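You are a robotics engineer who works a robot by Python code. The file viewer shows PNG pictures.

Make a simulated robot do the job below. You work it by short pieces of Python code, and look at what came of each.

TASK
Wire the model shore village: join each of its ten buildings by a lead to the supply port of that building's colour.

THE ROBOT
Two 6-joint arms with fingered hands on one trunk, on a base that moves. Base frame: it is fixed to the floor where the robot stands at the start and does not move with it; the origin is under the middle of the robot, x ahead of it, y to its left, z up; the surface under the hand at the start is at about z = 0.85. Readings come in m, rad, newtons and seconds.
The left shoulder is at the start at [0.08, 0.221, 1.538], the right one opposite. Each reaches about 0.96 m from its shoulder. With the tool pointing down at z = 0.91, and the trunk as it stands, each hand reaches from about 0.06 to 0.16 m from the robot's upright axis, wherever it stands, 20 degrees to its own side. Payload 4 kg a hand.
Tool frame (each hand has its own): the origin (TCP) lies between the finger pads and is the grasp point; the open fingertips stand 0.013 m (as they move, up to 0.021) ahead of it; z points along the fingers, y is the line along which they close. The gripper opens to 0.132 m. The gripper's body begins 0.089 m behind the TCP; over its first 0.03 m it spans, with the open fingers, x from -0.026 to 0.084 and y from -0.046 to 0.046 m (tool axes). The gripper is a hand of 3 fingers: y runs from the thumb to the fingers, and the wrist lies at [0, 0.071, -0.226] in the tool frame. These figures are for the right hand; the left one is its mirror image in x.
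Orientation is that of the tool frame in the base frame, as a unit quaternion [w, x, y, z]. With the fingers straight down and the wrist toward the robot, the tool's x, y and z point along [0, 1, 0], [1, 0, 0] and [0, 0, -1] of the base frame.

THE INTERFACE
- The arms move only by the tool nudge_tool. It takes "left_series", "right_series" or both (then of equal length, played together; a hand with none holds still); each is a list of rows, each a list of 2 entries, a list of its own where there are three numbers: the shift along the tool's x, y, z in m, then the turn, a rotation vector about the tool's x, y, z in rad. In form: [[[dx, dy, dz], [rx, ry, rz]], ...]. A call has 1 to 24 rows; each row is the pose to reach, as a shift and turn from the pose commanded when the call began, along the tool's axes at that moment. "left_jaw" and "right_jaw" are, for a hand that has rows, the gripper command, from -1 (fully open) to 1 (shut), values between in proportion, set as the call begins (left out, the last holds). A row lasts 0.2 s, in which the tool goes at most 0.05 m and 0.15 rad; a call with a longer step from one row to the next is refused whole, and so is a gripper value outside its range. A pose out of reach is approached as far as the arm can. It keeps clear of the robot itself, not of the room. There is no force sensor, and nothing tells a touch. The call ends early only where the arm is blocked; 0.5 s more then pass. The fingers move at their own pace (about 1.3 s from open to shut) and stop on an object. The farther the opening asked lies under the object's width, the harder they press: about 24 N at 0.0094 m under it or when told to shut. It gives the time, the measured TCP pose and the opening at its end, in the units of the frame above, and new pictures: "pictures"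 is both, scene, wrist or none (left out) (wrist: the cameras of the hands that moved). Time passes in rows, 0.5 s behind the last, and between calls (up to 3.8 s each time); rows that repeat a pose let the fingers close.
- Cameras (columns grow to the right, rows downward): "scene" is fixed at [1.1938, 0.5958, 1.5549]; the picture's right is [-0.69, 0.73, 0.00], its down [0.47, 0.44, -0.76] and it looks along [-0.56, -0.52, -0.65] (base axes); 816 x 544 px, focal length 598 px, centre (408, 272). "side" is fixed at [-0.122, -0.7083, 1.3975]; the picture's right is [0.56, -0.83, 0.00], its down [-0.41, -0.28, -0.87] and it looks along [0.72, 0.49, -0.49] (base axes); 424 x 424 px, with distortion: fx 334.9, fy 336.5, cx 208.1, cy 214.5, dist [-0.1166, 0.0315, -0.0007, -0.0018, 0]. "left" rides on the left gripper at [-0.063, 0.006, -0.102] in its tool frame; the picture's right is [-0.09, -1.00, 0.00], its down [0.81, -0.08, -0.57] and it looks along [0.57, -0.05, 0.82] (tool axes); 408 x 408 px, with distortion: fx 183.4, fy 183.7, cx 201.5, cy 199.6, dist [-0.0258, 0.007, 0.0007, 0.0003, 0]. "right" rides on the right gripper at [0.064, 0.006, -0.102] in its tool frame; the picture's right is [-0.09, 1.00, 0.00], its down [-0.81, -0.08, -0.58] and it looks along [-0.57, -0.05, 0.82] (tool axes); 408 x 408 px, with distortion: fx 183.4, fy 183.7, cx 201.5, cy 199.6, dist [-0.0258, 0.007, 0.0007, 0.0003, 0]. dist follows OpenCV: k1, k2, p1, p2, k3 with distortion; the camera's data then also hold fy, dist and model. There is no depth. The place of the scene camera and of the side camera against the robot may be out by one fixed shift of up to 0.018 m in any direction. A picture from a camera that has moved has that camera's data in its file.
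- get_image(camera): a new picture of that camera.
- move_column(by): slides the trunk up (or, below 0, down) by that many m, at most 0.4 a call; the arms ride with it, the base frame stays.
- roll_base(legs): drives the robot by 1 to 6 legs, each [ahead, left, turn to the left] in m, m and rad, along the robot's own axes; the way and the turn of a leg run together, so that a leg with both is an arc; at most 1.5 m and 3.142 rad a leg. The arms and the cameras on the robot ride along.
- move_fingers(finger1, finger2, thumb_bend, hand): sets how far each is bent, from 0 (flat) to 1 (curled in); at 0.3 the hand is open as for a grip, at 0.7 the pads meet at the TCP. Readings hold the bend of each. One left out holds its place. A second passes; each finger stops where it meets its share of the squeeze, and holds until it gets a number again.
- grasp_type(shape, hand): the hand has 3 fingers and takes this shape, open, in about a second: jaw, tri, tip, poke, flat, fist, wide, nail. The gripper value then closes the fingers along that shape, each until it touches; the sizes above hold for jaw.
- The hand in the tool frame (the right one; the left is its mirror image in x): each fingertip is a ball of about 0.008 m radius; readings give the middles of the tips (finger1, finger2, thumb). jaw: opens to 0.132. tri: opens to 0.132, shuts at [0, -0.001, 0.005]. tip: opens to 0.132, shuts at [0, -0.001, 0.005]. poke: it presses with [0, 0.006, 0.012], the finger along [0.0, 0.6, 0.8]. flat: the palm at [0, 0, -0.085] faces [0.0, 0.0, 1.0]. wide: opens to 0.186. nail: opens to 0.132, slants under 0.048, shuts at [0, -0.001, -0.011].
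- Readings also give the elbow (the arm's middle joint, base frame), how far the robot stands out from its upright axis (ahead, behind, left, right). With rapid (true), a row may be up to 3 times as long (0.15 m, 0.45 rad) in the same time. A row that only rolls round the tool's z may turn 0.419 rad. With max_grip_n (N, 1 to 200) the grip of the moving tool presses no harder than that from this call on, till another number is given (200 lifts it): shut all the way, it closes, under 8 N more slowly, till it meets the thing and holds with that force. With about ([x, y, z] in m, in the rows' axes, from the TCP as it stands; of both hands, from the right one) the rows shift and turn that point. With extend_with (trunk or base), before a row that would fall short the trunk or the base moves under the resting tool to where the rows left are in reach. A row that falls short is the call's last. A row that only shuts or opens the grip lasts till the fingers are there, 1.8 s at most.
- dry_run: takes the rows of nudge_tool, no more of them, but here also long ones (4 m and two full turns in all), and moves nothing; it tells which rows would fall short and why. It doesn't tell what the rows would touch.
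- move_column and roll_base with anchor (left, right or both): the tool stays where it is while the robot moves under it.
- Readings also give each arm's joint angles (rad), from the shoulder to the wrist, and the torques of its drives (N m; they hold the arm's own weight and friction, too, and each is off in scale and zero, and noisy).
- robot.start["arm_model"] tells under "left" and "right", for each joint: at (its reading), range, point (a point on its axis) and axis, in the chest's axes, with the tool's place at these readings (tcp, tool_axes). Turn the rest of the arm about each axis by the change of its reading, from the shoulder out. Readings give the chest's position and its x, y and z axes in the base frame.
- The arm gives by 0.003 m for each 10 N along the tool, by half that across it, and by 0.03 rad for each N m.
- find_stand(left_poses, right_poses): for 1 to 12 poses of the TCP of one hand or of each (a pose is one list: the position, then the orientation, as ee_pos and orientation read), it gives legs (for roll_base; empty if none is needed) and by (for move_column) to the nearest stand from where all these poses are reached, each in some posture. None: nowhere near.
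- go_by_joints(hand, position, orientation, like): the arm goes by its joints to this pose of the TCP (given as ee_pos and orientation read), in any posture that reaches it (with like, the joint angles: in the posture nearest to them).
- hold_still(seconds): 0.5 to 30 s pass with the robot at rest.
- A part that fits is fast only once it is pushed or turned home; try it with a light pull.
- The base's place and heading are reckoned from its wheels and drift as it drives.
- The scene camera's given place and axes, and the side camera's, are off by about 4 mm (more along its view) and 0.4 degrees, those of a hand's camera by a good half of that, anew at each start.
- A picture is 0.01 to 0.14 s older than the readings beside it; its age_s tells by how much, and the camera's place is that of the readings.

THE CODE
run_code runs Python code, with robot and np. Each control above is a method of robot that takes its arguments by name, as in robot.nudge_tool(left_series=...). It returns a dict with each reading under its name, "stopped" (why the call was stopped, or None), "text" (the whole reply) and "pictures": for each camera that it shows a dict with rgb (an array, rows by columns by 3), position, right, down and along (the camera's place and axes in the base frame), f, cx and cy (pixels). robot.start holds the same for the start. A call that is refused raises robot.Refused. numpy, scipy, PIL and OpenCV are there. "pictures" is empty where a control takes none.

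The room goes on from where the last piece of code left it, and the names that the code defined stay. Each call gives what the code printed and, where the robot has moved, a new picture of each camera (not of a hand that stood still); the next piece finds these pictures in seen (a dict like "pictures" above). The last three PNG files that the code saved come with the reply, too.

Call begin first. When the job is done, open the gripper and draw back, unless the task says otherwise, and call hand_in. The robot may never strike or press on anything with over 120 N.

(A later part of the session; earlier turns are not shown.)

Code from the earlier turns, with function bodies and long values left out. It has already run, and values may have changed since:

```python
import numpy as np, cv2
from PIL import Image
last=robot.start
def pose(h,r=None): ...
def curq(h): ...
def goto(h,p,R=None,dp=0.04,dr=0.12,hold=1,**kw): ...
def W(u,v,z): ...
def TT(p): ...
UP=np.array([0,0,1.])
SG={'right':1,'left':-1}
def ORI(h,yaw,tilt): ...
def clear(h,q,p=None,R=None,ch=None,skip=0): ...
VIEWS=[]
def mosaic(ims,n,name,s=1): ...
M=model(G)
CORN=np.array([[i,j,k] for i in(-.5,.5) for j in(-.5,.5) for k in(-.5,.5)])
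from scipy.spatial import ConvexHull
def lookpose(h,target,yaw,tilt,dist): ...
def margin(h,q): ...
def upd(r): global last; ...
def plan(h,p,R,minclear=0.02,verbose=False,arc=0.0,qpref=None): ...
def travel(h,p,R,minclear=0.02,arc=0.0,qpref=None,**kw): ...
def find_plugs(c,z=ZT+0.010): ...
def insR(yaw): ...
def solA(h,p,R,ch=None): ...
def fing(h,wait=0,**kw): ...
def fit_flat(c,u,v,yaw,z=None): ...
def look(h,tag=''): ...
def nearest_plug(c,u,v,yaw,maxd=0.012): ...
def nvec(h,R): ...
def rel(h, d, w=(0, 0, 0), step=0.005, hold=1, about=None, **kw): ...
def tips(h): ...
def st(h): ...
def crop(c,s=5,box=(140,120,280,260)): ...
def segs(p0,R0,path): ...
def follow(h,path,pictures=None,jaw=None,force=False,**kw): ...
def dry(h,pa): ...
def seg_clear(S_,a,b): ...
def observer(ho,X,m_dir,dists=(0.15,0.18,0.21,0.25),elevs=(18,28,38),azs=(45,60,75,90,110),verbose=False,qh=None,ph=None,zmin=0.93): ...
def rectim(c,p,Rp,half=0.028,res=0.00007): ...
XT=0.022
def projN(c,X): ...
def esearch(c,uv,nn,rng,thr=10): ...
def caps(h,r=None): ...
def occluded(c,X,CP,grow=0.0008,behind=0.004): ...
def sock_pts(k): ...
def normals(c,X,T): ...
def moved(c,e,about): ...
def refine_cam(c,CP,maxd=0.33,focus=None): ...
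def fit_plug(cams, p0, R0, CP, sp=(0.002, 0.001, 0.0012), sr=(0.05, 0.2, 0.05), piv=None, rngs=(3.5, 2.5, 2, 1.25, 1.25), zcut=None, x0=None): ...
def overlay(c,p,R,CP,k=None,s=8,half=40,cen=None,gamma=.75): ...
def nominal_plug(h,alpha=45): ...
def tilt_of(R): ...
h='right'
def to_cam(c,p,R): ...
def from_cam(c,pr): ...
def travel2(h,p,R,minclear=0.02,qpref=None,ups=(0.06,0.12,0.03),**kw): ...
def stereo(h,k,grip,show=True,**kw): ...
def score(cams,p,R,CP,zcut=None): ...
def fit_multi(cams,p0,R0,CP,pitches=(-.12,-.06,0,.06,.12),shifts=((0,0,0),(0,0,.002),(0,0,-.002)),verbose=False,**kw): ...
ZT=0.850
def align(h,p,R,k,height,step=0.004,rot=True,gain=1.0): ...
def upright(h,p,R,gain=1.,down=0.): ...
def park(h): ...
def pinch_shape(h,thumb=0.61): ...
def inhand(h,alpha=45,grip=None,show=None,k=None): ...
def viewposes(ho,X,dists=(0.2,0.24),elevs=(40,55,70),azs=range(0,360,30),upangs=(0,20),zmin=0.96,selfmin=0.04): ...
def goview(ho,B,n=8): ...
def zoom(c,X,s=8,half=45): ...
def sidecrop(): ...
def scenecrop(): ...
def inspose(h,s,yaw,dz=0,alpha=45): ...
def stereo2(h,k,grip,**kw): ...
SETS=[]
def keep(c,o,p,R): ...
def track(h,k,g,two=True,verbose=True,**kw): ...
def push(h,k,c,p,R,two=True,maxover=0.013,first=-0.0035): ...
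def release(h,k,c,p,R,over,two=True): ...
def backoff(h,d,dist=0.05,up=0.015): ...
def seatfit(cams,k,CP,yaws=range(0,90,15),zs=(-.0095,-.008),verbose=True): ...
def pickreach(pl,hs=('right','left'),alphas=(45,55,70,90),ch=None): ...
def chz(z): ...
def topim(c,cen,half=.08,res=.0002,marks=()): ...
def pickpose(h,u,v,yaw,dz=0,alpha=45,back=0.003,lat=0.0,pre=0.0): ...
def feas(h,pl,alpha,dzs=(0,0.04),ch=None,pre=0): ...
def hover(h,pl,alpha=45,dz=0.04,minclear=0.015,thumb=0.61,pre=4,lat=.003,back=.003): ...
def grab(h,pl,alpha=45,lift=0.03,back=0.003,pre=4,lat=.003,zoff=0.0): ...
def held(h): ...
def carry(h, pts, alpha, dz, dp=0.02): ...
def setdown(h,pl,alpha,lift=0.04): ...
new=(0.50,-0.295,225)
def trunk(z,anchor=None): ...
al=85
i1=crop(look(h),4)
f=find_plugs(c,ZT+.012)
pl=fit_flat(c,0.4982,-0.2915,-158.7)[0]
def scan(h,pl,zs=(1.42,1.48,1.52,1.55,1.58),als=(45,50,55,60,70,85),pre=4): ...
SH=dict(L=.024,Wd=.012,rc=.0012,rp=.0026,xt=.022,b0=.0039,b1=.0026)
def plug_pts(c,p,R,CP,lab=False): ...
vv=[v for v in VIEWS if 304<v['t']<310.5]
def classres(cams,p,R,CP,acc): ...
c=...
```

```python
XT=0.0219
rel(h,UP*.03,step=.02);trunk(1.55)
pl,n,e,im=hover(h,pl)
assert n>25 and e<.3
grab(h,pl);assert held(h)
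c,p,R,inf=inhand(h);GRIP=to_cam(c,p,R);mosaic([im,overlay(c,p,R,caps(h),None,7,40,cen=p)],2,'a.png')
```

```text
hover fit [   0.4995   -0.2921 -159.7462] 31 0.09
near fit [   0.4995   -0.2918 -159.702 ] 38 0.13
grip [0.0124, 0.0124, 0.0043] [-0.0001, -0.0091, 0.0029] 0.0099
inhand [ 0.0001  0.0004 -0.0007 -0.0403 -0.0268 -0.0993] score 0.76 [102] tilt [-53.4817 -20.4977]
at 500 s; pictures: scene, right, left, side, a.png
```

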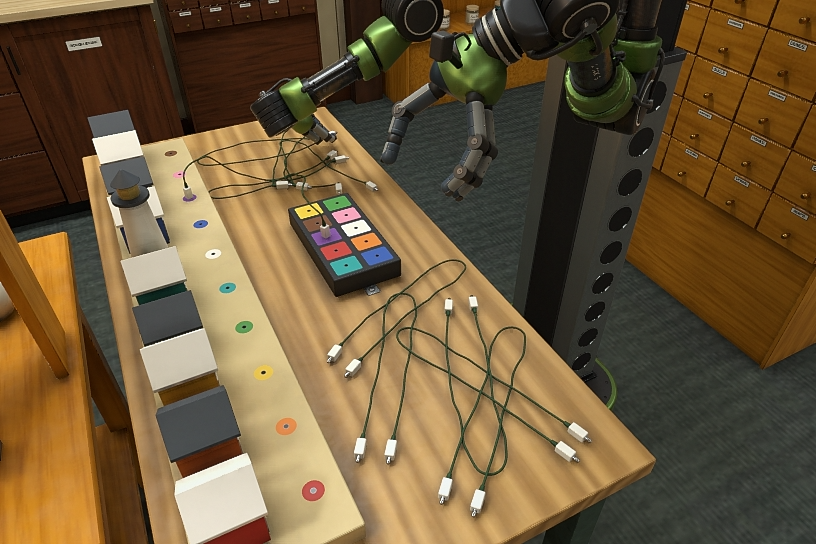

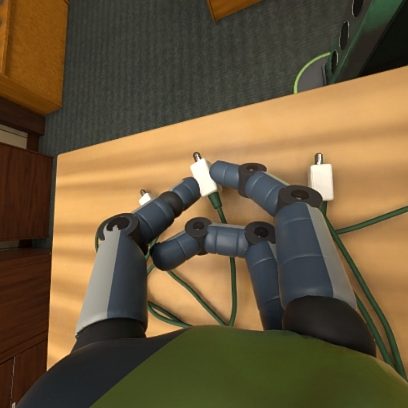

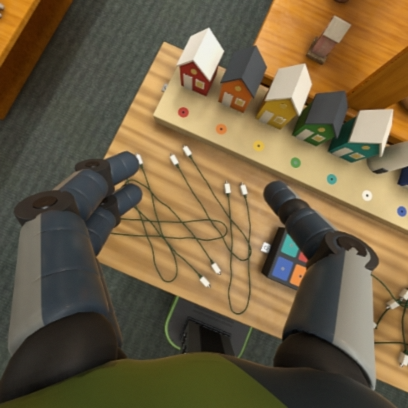

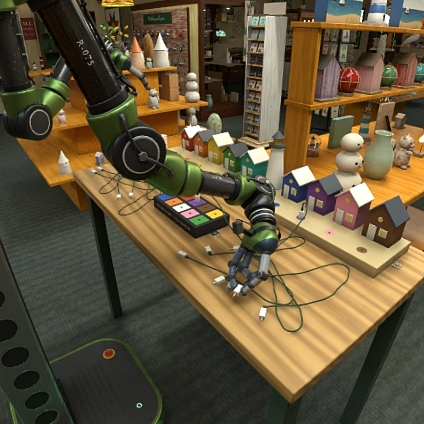

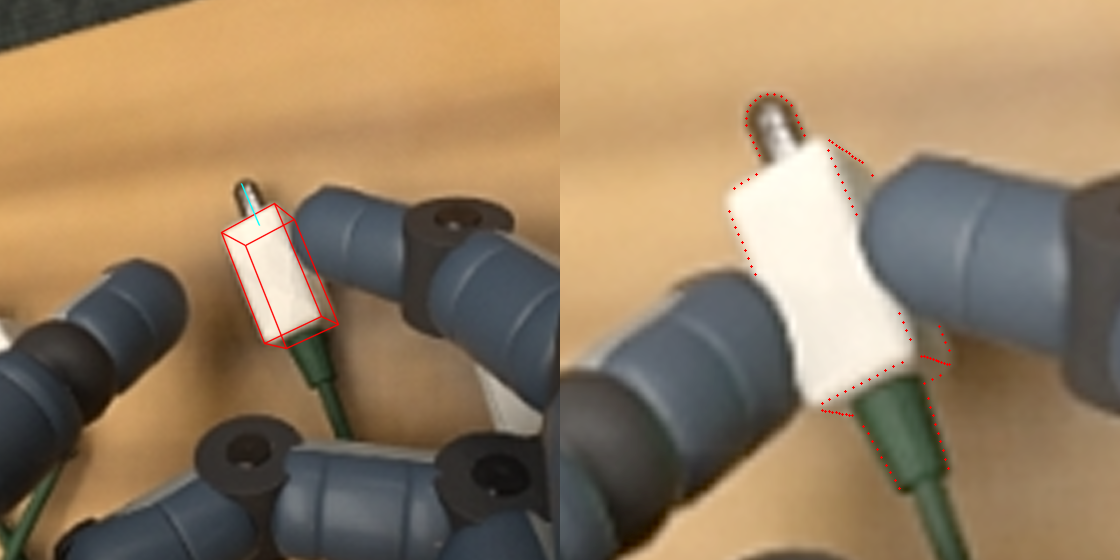

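```python
def toolfor(h,c,p,R,tip,yaw):
    # tool pose that puts the held plug upright with its tip at 'tip'
    tp,tR=pose(h);Rn=insR(yaw)@R.T;return tip+Rn@(tp-(p+R[:,0]*XT)),Rn@tR
k='Bbrown'
rel(h,UP*.05+W(.01,-.02,0),step=.015)
p_,R_=inspose(h,W(.60,-.36,.93),205,dz=0.05);travel(h,p_,R_,qpref=solA(h,p_,R_))
trunk(1.44,'both')
p_,R_=inspose(h,W(.80,-.37,.885),205,dz=0.07);goto(h,p_,R_,dp=.02)
p_,R_=inspose(h,M[k],205,dz=0.022);goto(h,p_,R_,dp=.015)
c,p,R,inf=inhand(h,k=k);print(TT(p+R[:,0]*XT-M[k])*1000);p1,R1=from_cam(c,GRIP);print(TT(p1+R1[:,0]*XT-M[k])*1000,tilt_of(R1))
mosaic([overlay(c,p,R,caps(h),k,7,55)],1,'a.png')
```

```text
inhand [-0.0003 -0.      0.0005 -0.0184 -0.025  -0.078 ] score 0.86 [115] tilt [-2.5553  1.3567]
[ 1.7414  3.0338 14.1126]
[ 1.7508  3.563  14.2895] [-3.1307  2.3606]
at 512 s; pictures: scene, right, side, a.png
```

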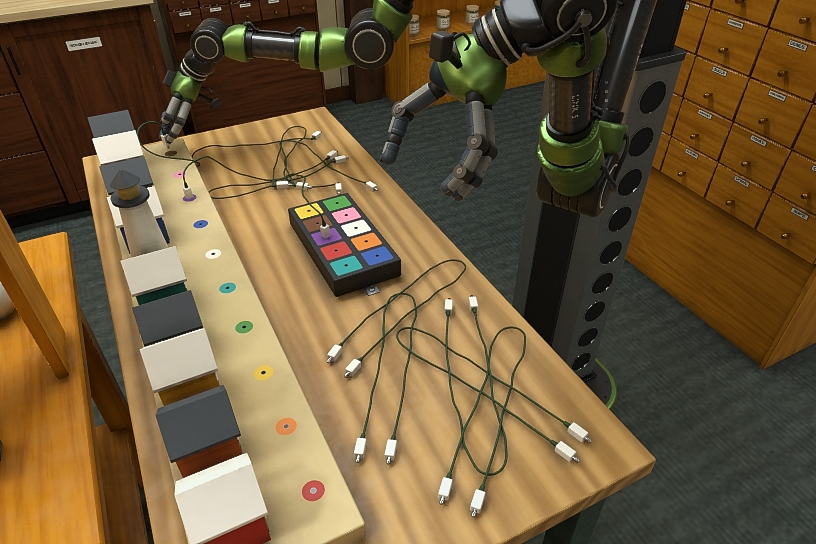

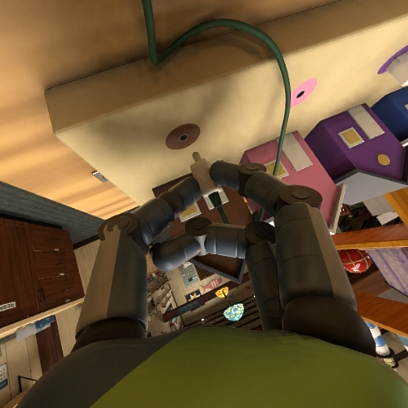

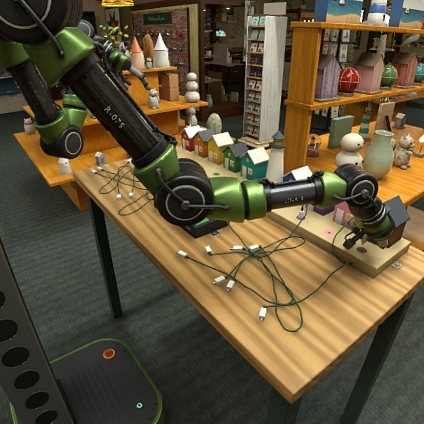

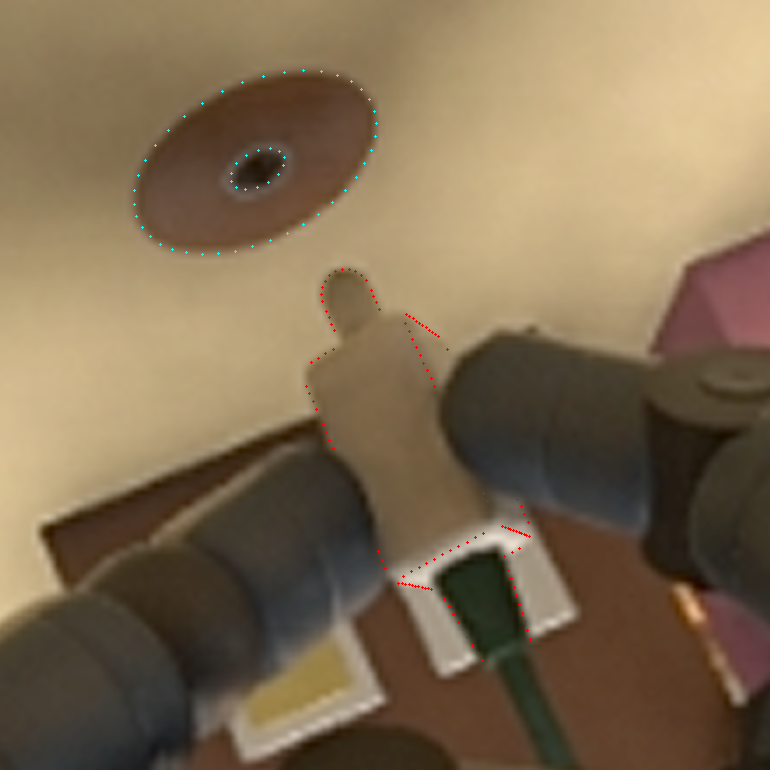

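```python
def insert(h,k,c,p,R,two=False):
    g=to_cam(c,p,R);align(h,p,R,k,0.006);c,o,p,R=track(h,k,g,two)
    g=to_cam(c,p,R);align(h,p,R,k,0.002,rot=np.hypot(*tilt_of(R))>2);c,o,p,R=track(h,k,g,two)
    if np.linalg.norm((p+R[:,0]*XT-M[k])[:2])>.0007:
        g=to_cam(c,p,R);align(h,p,R,k,0.0015,rot=False,gain=.8);c,o,p,R=track(h,k,g,two)
    ok,c,o,p,R,over=push(h,k,c,p,R,two);print('seated' if ok else 'NOT SEATED',round(over*1000,1))
    CP=caps('right')+caps('left');mosaic([overlay(c,p,R,CP,k,6,48)]+([overlay(o,p,R,CP,k,9,32,cen=p+R[:,0]*.008)] if two else []),2 if two else 1,'a.png')
    return ok,c,o,p,R,over
ok,c,o,p,R,over=insert(h,k,c,p,R)
```

```text
tip [0.34 0.15 5.55] tilt [-0.1  0.2] dx [-0.  -0.   0.   0.4 -0.1 -0.2] rms 0.25 tq [18.24  7.   -0.25  0.97]
tip [-0.36  0.1   1.83] tilt [-0.4  0.2] dx [ 0.   0.   0.  -0.2 -0.1 -0.2] rms 0.26 tq [18.4   6.16 -0.17  0.87]
tip [ 0.55  0.2  -1.39] tilt [ 0.8 -0.1] dx [-0.2 -0.1  0.  -0.7  0.8  0.8] rms 0.31 tq [18.12  5.44 -0.29  0.71]
tip [ 0.61  0.19 -2.77] tilt [1.4 0.1] dx [-0.3 -0.1  0.   0.1  0.5  0.1] rms 0.31 tq [16.54  4.48 -0.37  0.44]
tip [ 0.93  0.49 -4.05] tilt [ 1.9 -0.5] dx [-0.4 -0.3  0.  -1.2  0.2  0.7] rms 0.38 tq [15.22  2.81 -0.55  0.13]
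tip [ 1.35  0.7  -4.9 ] tilt [ 2.3 -0. ] dx [-0.7 -0.6 -0.  -0.9  0.5 -0.2] rms 0.31 tq [13.77  2.23 -0.8   0.05]
tip [ 0.73  0.36 -9.3 ] tilt [ 0.1 -2. ] dx [ 0.  -0.3  0.1  3.  -2.7  0.7] rms 0.26 tq [13.66  2.77 -0.55  0.25]
seated 6.2
at 518 s; pictures: scene, right, side, a.png
```

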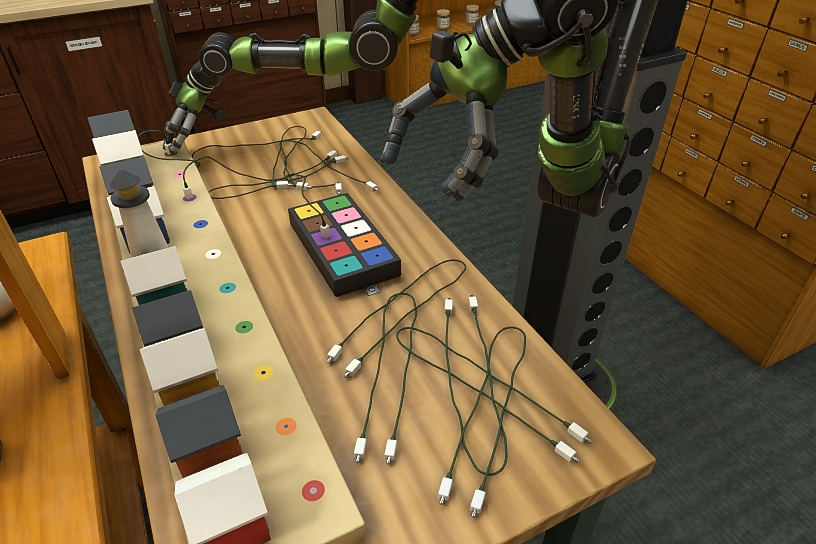

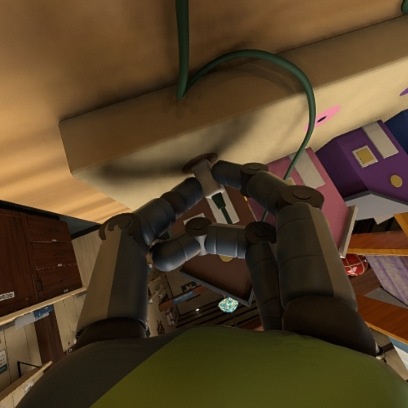

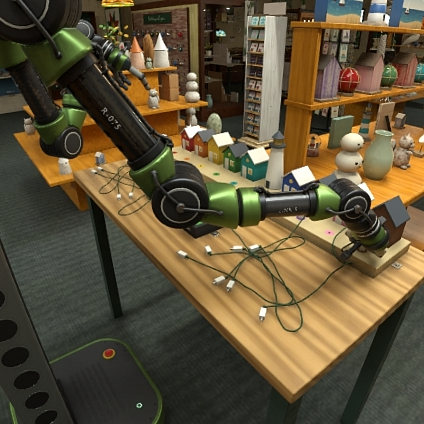

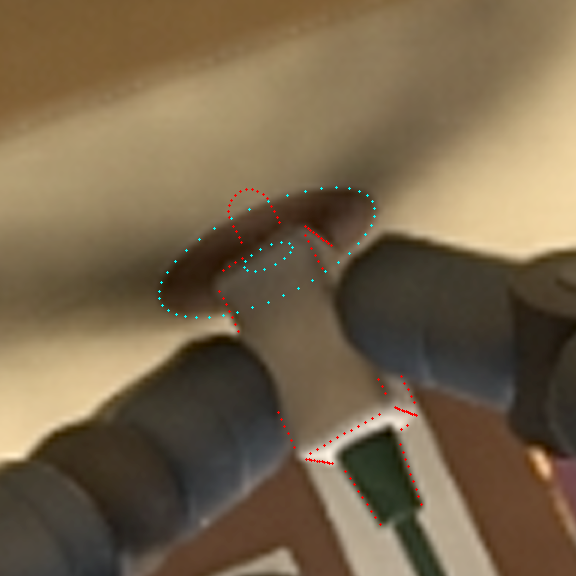

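```python
def release(h,k,c,p,R,over,two=False):
    g=to_cam(c,p,R);rel(h,UP*(over+.001),step=.002);c,o,p,R=track(h,k,g,two)
    z=(p+R[:,0]*XT-M[k])[2]
    if z>-0.008: print('NOT HELD',z);return False,c,o,p,R
    tb=last[h+'_bend'][2];fing(h,finger1=0.625,thumb_bend=min(0.675,tb-.035))
    return True,c,o,p,R
def finish(h,k,c,p,R,over,two=False,dist=.045,up=.015):
    d=R[:,2].copy();d[2]=0;d/=np.linalg.norm(d)
    ok,c,o,p,R=release(h,k,c,p,R,over,two);assert ok
    backoff(h,d,dist,up);CP=caps(h);c=refine_cam(look(h),CP,focus=k)[0]
    y=np.degrees(np.arctan2(*TT(R[:,2])[[1,0]]));p,R,s=seatfit([c],k,CP,yaws=(y-20,y,y+20))
    mosaic([overlay(c,p,R,CP,k,10,30,cen=p)],1,'b.png');return d
d=finish(h,k,c,p,R,over)
rel(h,d*.06+UP*.05,step=.015);rel(h,UP*.08,step=.025)
trunk(1.57)
p_,R_=lookpose(h,W(.66,-.25,ZT),-100,20,.27);travel2(h,p_,R_);upd(robot.grasp_type(shape='wide',hand=h))
c=look(h);print(np.array(find_plugs(c,ZT+.012)));Image.fromarray(topim(c,(.66,-.25),.24,.00045)).save('a.png')
```

```text
tip [ 0.65  0.14 -9.33] tilt [-1.2 -1.6] dx [ 1.7  0.6  0.1 -0.1 -0.9 -0.7] rms 0.27 tq [20.81  8.19  0.38  1.32]
Bbrown tip [ 0.11 -0.34 -9.2 ] tilt [ 0.2 -0.1] score 0.76 [-9.2, -7.9, -8.2, -8.8]
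Traceback (most recent call last):
  File "code38", line 14, in travel2
    raise err
  File "code38", line 3, in travel2
    try: return travel(h,p,R,minclear,qpref=qpref,**kw)
                ~~~~~~^^^^^^^^^^^^^^^^^^^^^^^^^^^^^^^^^
  File "code21", line 38, in travel
    _,n,pa,i=plan(h,p,R,minclear,arc=arc,qpref=qpref)
             ~~~~^^^^^^^^^^^^^^^^^^^^^^^^^^^^^^^^^^^^
  File "code21", line 36, in plan
    raise RuntimeError('no path: '+str(inf))
RuntimeError: no path: [('slerp', 16, {'margin': -0.254, 'jump': 0.099, 'err': 0.0, 'q': array([ 0.2342, -0.0399,  0.    ,  1.7508, -0.2784, -0.9924, -3.2556]), 'clear': (0.1283, 'table', 2), 'self': 0.34})]
at 528 s; pictures: scene, right, left, side, b.png
```

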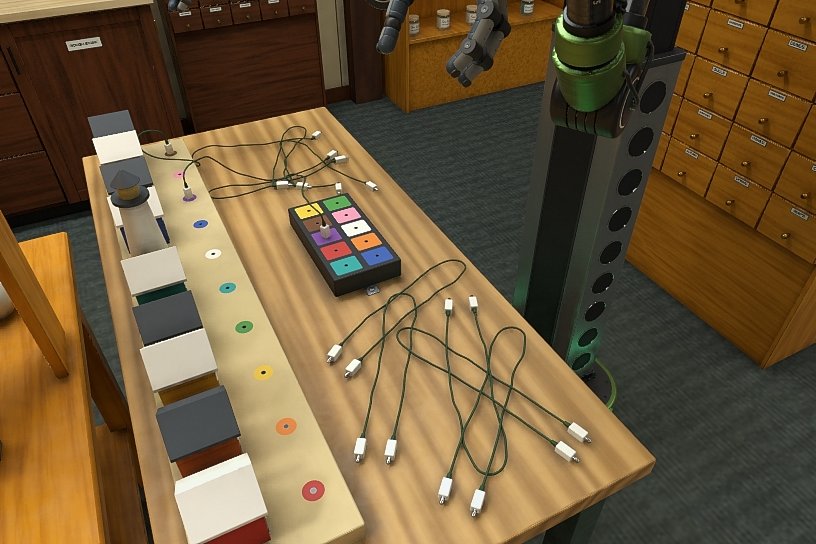

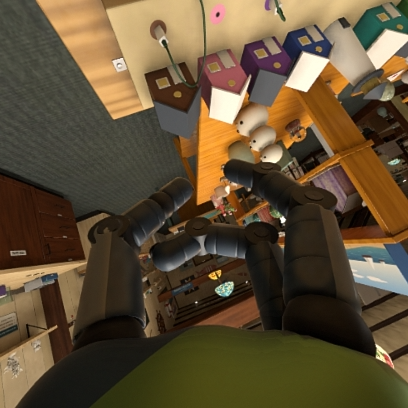

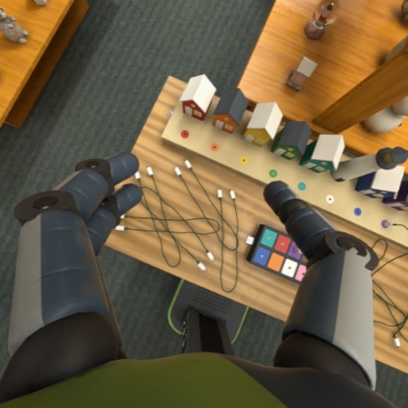

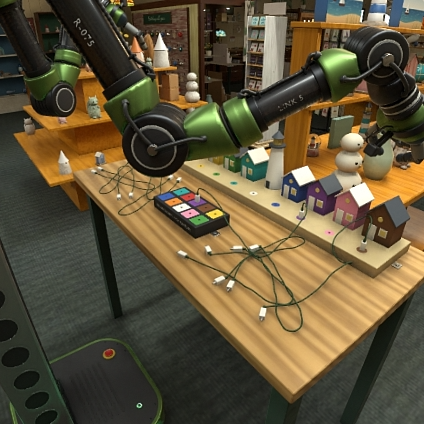

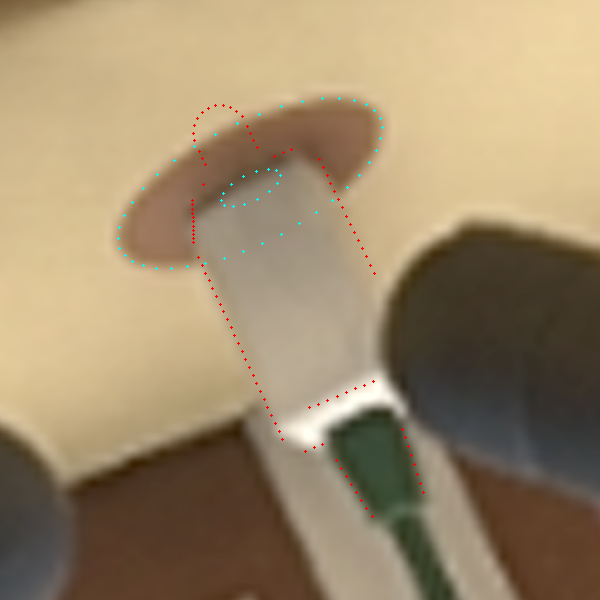

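```python
def overview(h,cen,dist=.27,half=.24,res=.00045,yaws=(-130,-150,-120,-170,-60,-40,-20,0),tilts=(25,10,35),name='a.png',wide=True):
    opts=[];q0=curq(h)
    for y_ in yaws:
        for t_ in tilts:
            p_,R_=lookpose(h,W(*cen,ZT),y_*SG[h],t_,dist);q=solA(h,p_,R_)
            if q is not None and margin(h,q)>.15 and q[5]<-.2 and clear(h,q,p_,R_)[0]>.03: opts.append((np.abs(q-q0).max()*.3+abs(t_-35)/15,p_,R_,q))
    opts.sort(key=lambda a:a[0])
    for o_ in opts[:6]:
        try: travel2(h,o_[1],o_[2],minclear=.04,qpref=o_[3]);break
        except RuntimeError as e: err=e
    else: raise RuntimeError('no overview pose')
    if wide and last[h+'_shape']!='wide': upd(robot.grasp_type(shape='wide',hand=h))
    c=look(h);f=[fit_flat(c,*a)[0] for a in find_plugs(c,ZT+.012)];print(np.array(sorted(f,key=lambda a:a[1])).round(4))
    Image.fromarray(topim(c,cen,half,res)).save(name);return c,f
c,f=overview(h,(.64,-.25))
```

```text
[[   0.5145   -0.3556 -142.6663]
 [   0.5159   -0.2441 -148.7171]
 [   0.5062   -0.2146  177.2916]
 [   0.6635   -0.1653  165.7211]
 [   0.6254   -0.1407  143.1251]
 [   0.5575   -0.0974   63.9647]]
at 533 s; pictures: scene, right, side, a.png
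```

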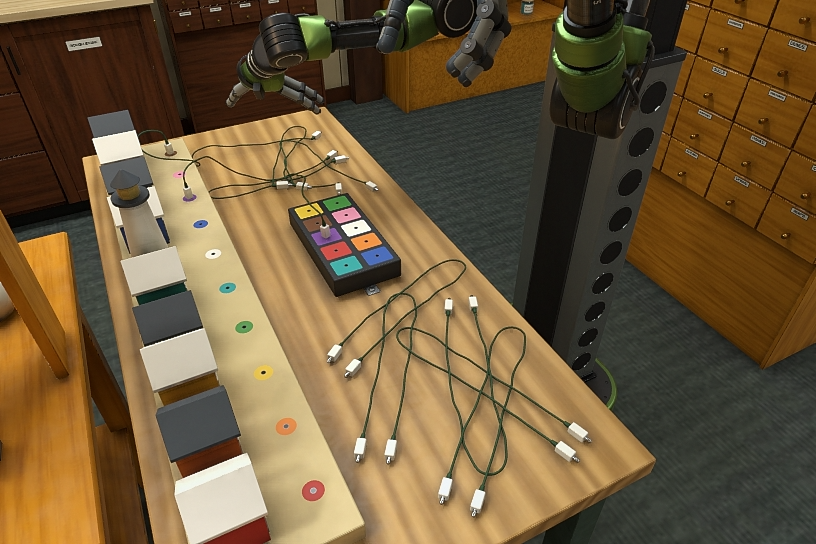

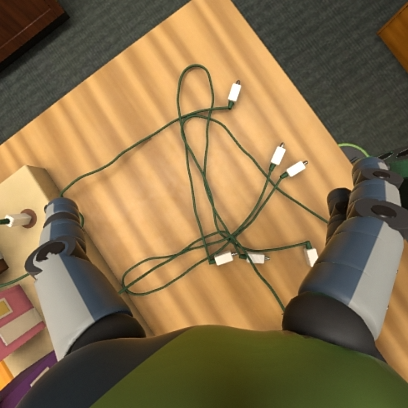

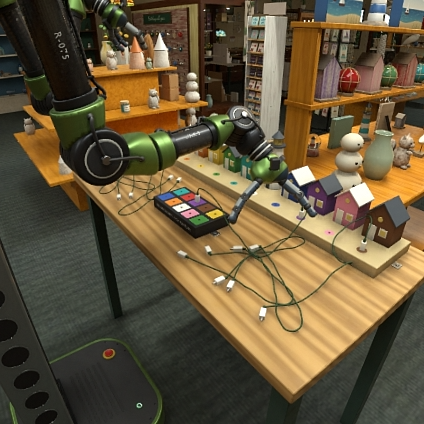

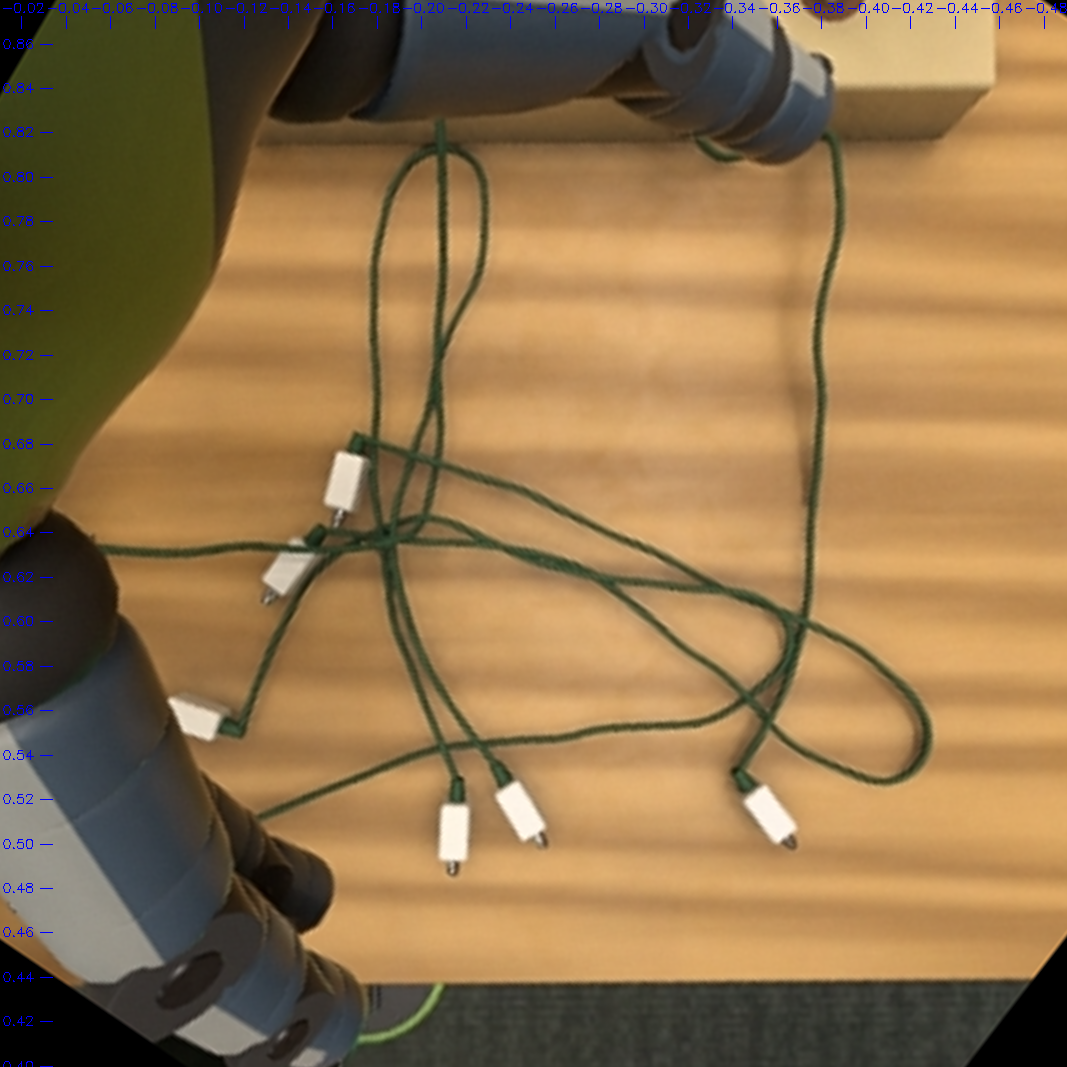

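```python
pl=np.array([0.6635,-0.1653,165.7]);al=90
route=[(.66,-.2,120),(.66,-.26,70),(.66,-.31,20),(.70,-.31,5),(.755,-.305,5)]
print([round(float(feas(h,a,al,dzs=(0.0,.05))),2) for a in [pl]+route],feas(h,route[-1],45,ch=chz(1.47)))
pl,n,e,im=hover(h,pl,alpha=al,thumb=0.635,pre=0,lat=.0025,back=0)
T_=tips(h);c=look(h);mosaic([im,cv2.resize(topim(c,pl[:2],marks=[(t[0],t[1],.008) for t in T_[[0,2]]]),(560,560))],2,'a.png')
```

```text
[0.12, -0.05, 0.01, 0.3, 0.5, -9.0] 0.6858504521029647
near fit [  0.6643  -0.1664 163.506 ] 37 0.17
at 543 s; pictures: scene, right, side, a.png
```

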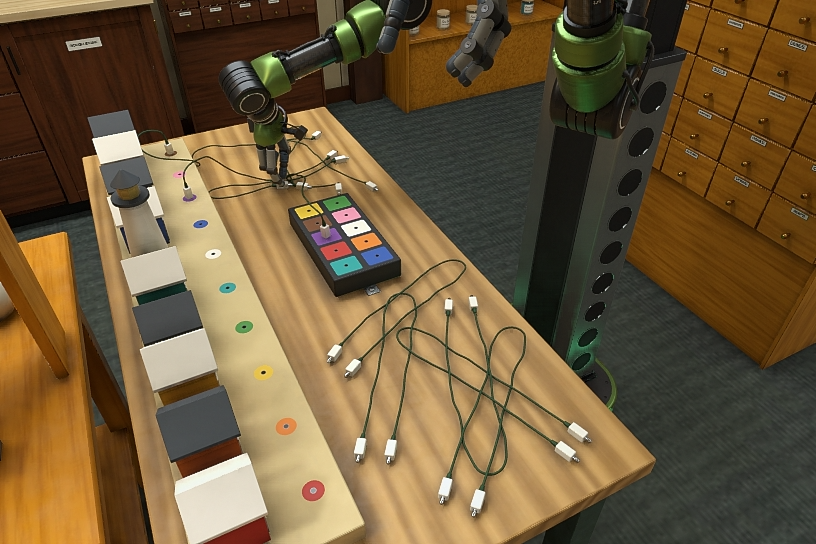

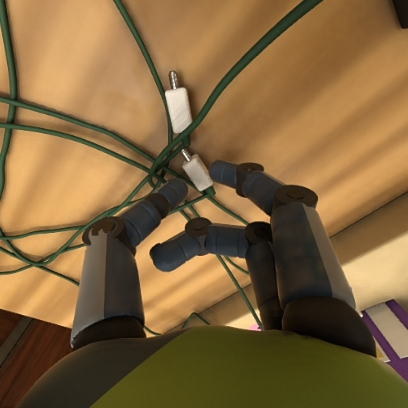

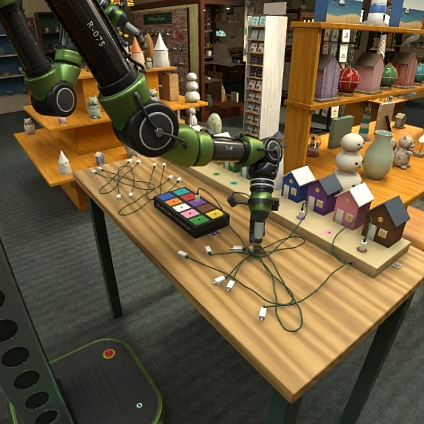

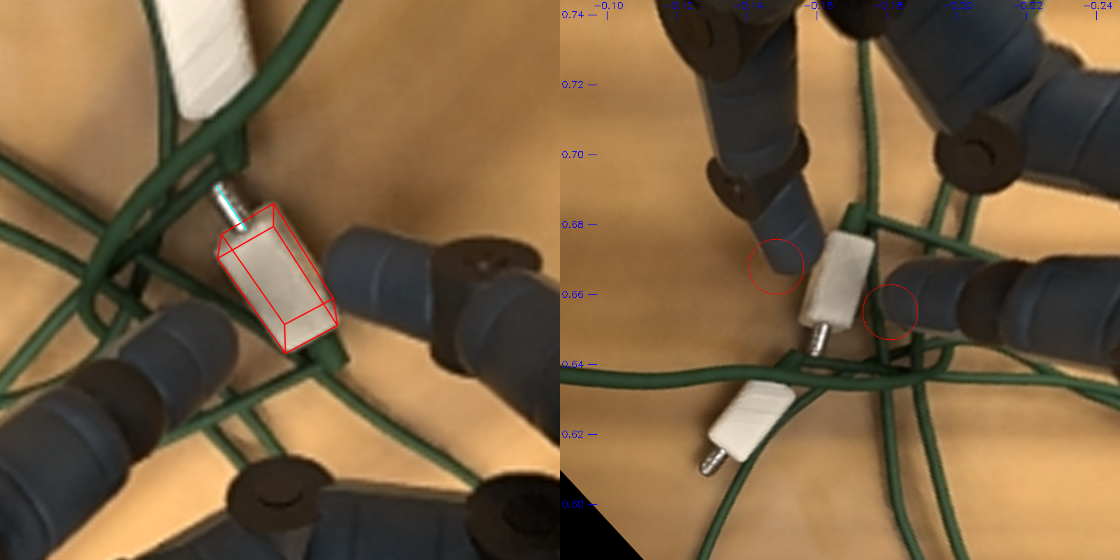

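```python
grab(h,pl,alpha=al,lift=.025,back=0,pre=0,lat=.0025,zoff=.001)
c=look(h);mosaic([crop(c,5,(120,100,300,280))],1,'a.png')
```

```text
grip [0.0121, 0.0094, 0.0045] [0.0004, -0.0134, 0.0037] 0.0101
at 550 s; pictures: scene, right, side, a.png
```

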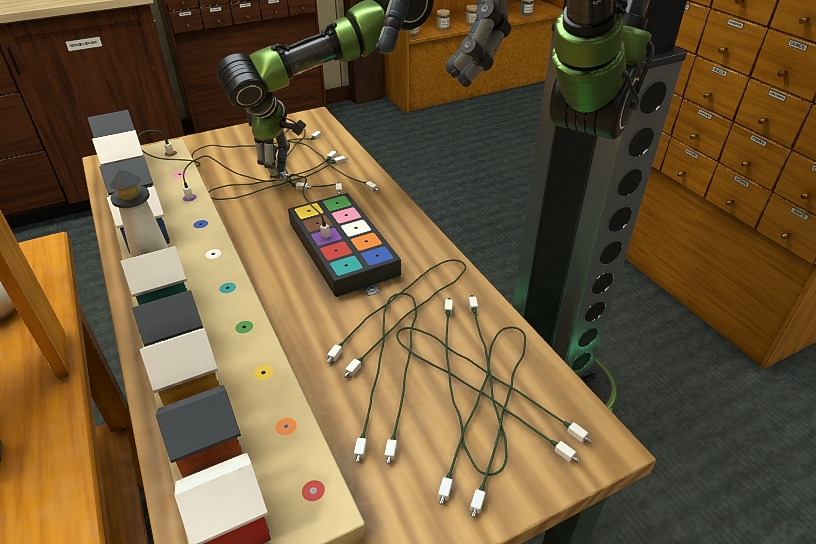

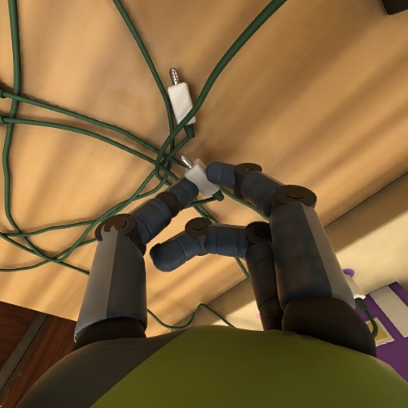

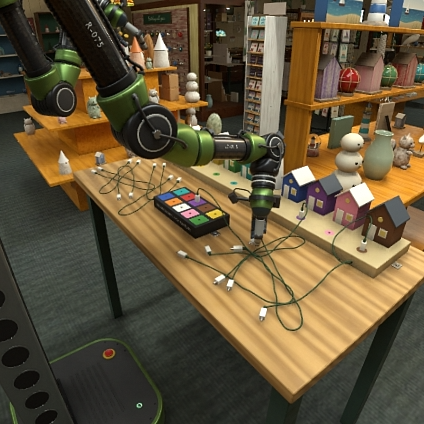

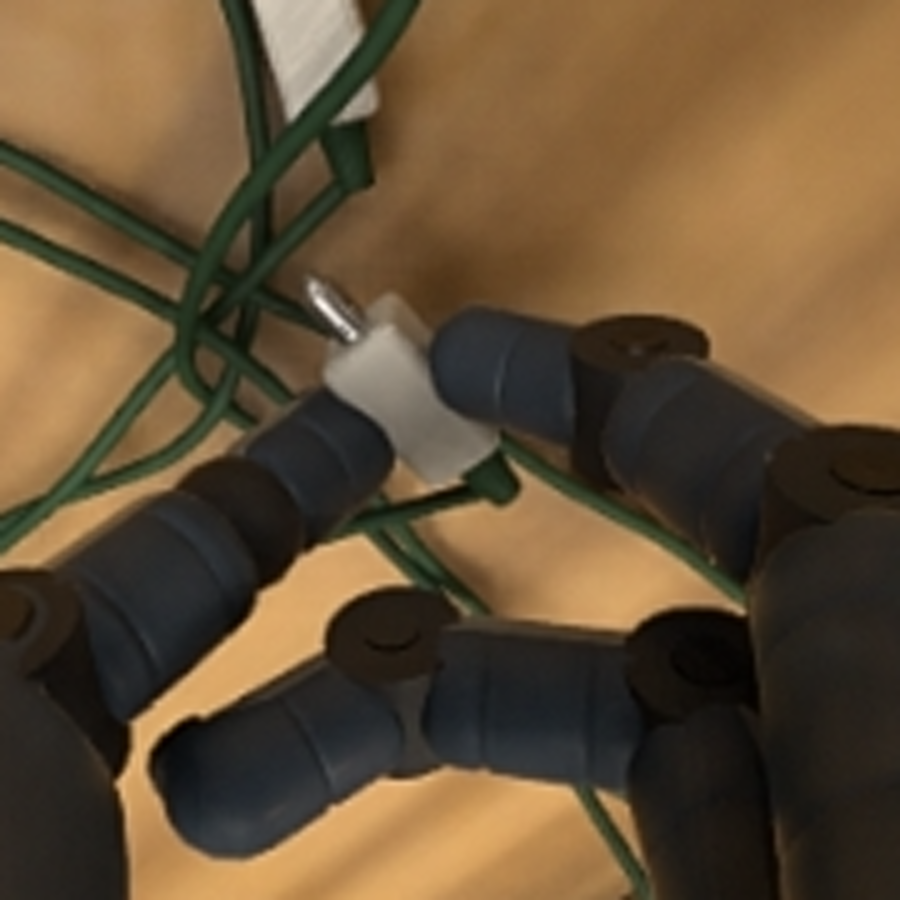

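```python
rel(h,UP*.02,step=.01)
p_,R_=pickpose(h,.655,-.30,15,dz=.05,alpha=al,back=0);print(plan(h,p_,R_,minclear=.015,verbose=True,qpref=solA(h,p_,R_))[1]);travel(h,p_,R_,minclear=.015,qpref=solA(h,p_,R_))
trunk(1.49,'both')
carry(h,[(.68,-.305,5,.02),(.755,-.305,0,.01)],al,.02);setdown(h,(.755,-.305,0),al)
c=look(h);f=find_plugs(c,ZT+.012);print(np.array(f));Image.fromarray(topim(c,(.72,-.3),.12,.0004)).save('a.png')
```

```text
slerp 22 {'margin': -0.049, 'jump': 0.102, 'err': 0.0, 'q': array([ 0.5485,  0.2506,  0.    ,  1.2079,  0.6334, -1.6578,  1.2441]), 'clear': (0.0456, 'table', 2), 'self': 0.34}
wrist 49 {'margin': np.float64(0.175), 'jump': 0.093, 'err': 0.0, 'q': array([ 0.5485,  0.251 ,  0.    ,  1.2067, -2.5084,  1.6571, -1.898 ]), 'clear': (0.0389, 'table', 0), 'self': 0.333}
joint 36 {'margin': 0.211, 'jump': 0.099, 'err': 0.0, 'q': array([ 0.5485,  0.251 ,  0.    ,  1.2067, -2.5084,  1.6571, -1.898 ]), 'clear': (0.0059, 'houses', 2), 'self': 0.34}
wrist 26 {'margin': 0.129, 'jump': 0.087, 'err': 0.0, 'q': array([ 0.5485,  0.2506,  0.    ,  1.2079,  0.6334, -1.6578,  1.2441]), 'clear': (0.0425, 'table', 2), 'self': 0.34}
joint 23 {'margin': 0.123, 'jump': 0.092, 'err': 0.0, 'q': array([ 0.5485,  0.2506,  0.    ,  1.2079,  0.6334, -1.6578,  1.2441]), 'clear': (0.037, 'table', 2), 'self': 0.34}
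wrist
Traceback (most recent call last):
  File "code75", line 4, in <module>
    trunk(1.49,'both')
    ~~~~~^^^^^^^^^^^^^
  File "code64", line 6, in trunk
    upd(robot.move_column(by=float(by),**({'anchor':anchor} if anchor else {})))
    ~~~^^^^^^^^^^^^^^^^^^^^^^^^^^^^^^^^^^^^^^^^^^^^^^^^^^^^^^^^^^^^^^^^^^^^^^^^^
  File "code21", line 13, in upd
    if 'out of reach' in l: raise Short(l)
                            ^^^^^^^^^^^^^^
Short: left hand out of reach, approached as far as the arm can: row 1
at 557 s; pictures: scene, right, side
```

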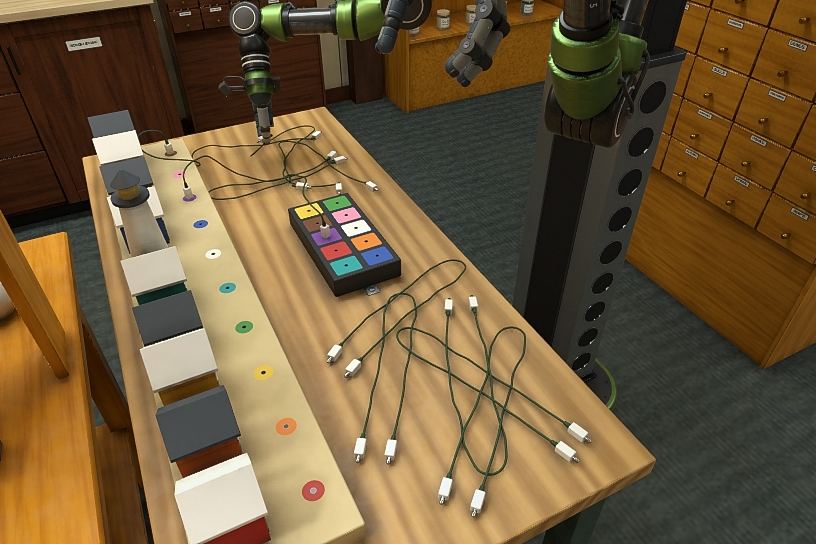

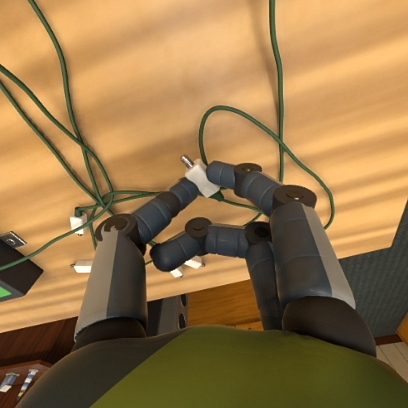

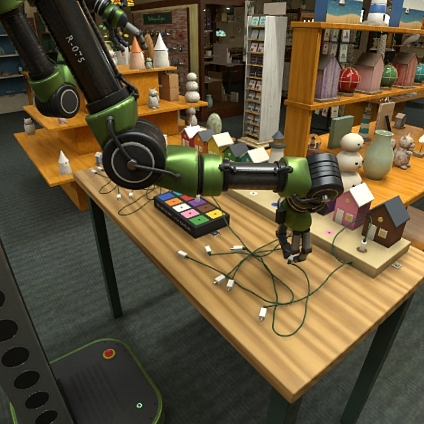

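```python
print(last['chest position'],TT(pose('left')[0]))
def park(h):
    s=-SG[h];p=W(.64,.1+s*.35,max(1.08,last['chest position'][2]-.34));R=ORI(h,20*s,40);return travel2(h,p,R,qpref=solA(h,p,R))
park('left');trunk(1.49,'right')
c=look(h);mosaic([crop(c,5,(140,90,340,250)),cv2.resize(robot.get_image(camera='side')['pictures']['side']['rgb'][220:320,240:365],None,fx=8,fy=8,interpolation=cv2.INTER_CUBIC)],2,'a.png')
```

```text
[0.178, 0.0406, 1.5571] [0.6428 0.449  1.3421]
at 561 s; pictures: scene, left, side, a.png
```

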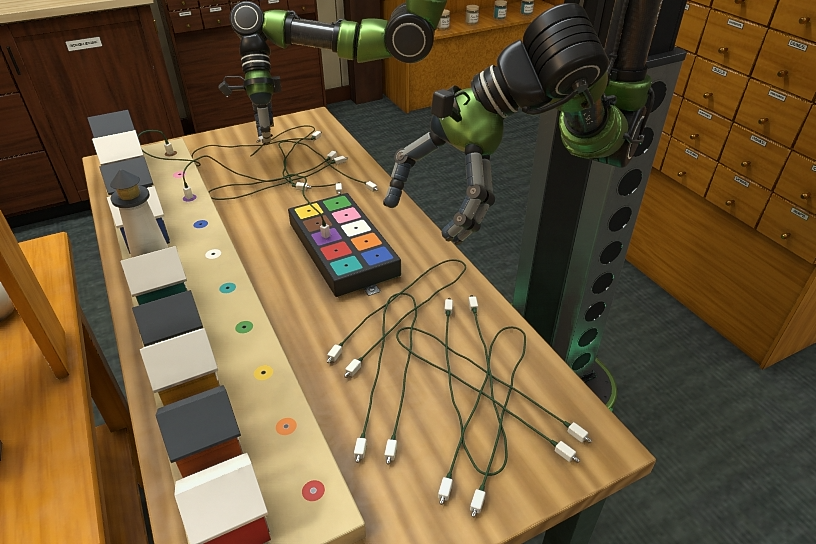

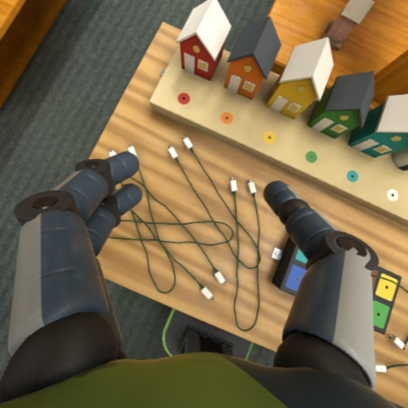

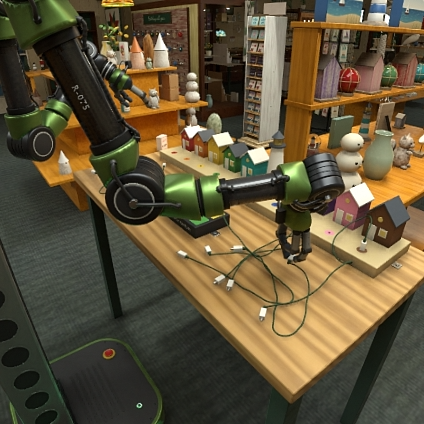

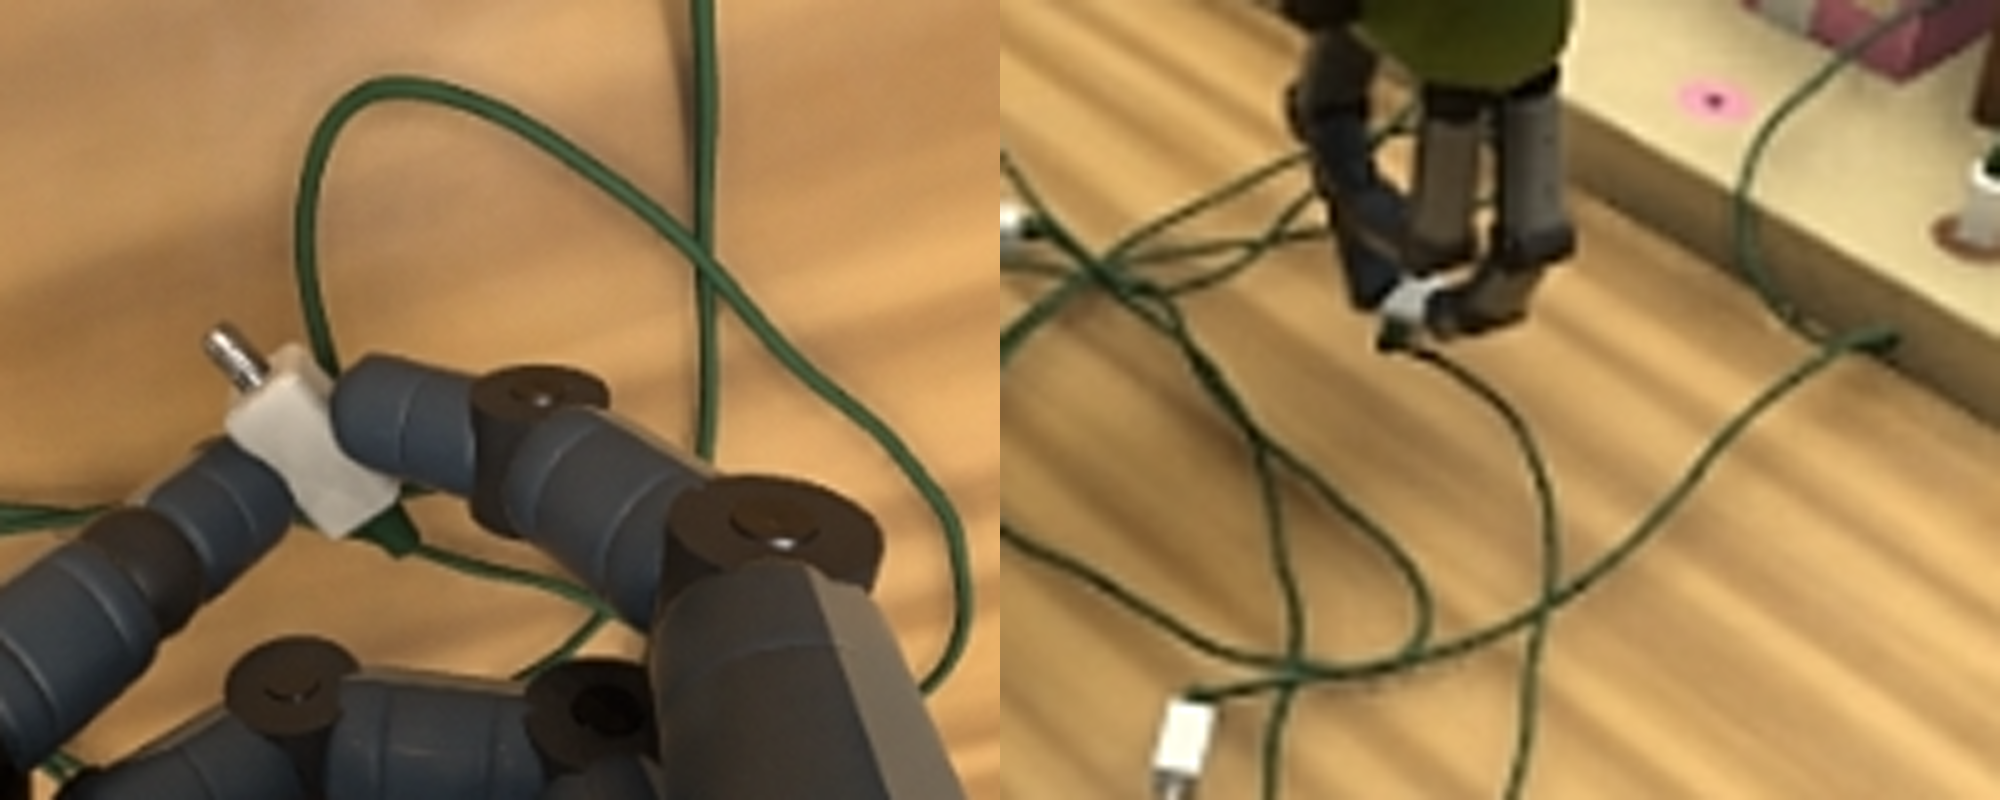

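```python
carry(h,[(.70,-.29,10,.03),(.765,-.28,10,.025)],al,.02)
c=look(h);mosaic([crop(c,5,(140,90,340,250)),cv2.resize(robot.get_image(camera='side')['pictures']['side']['rgb'][200:300,240:365],None,fx=8,fy=8,interpolation=cv2.INTER_CUBIC)],2,'a.png')
c,p,R,inf=inhand(h,alpha=100);print(np.degrees(np.arcsin(R[2,0])))
```

```text
inhand [-0.0041  0.0001  0.0002 -0.0012  0.2519  0.0971] score 0.78 [101] tilt [54.6675 16.434 ]
-4.925225547724104
at 563 s; pictures: scene, right, side, a.png
```

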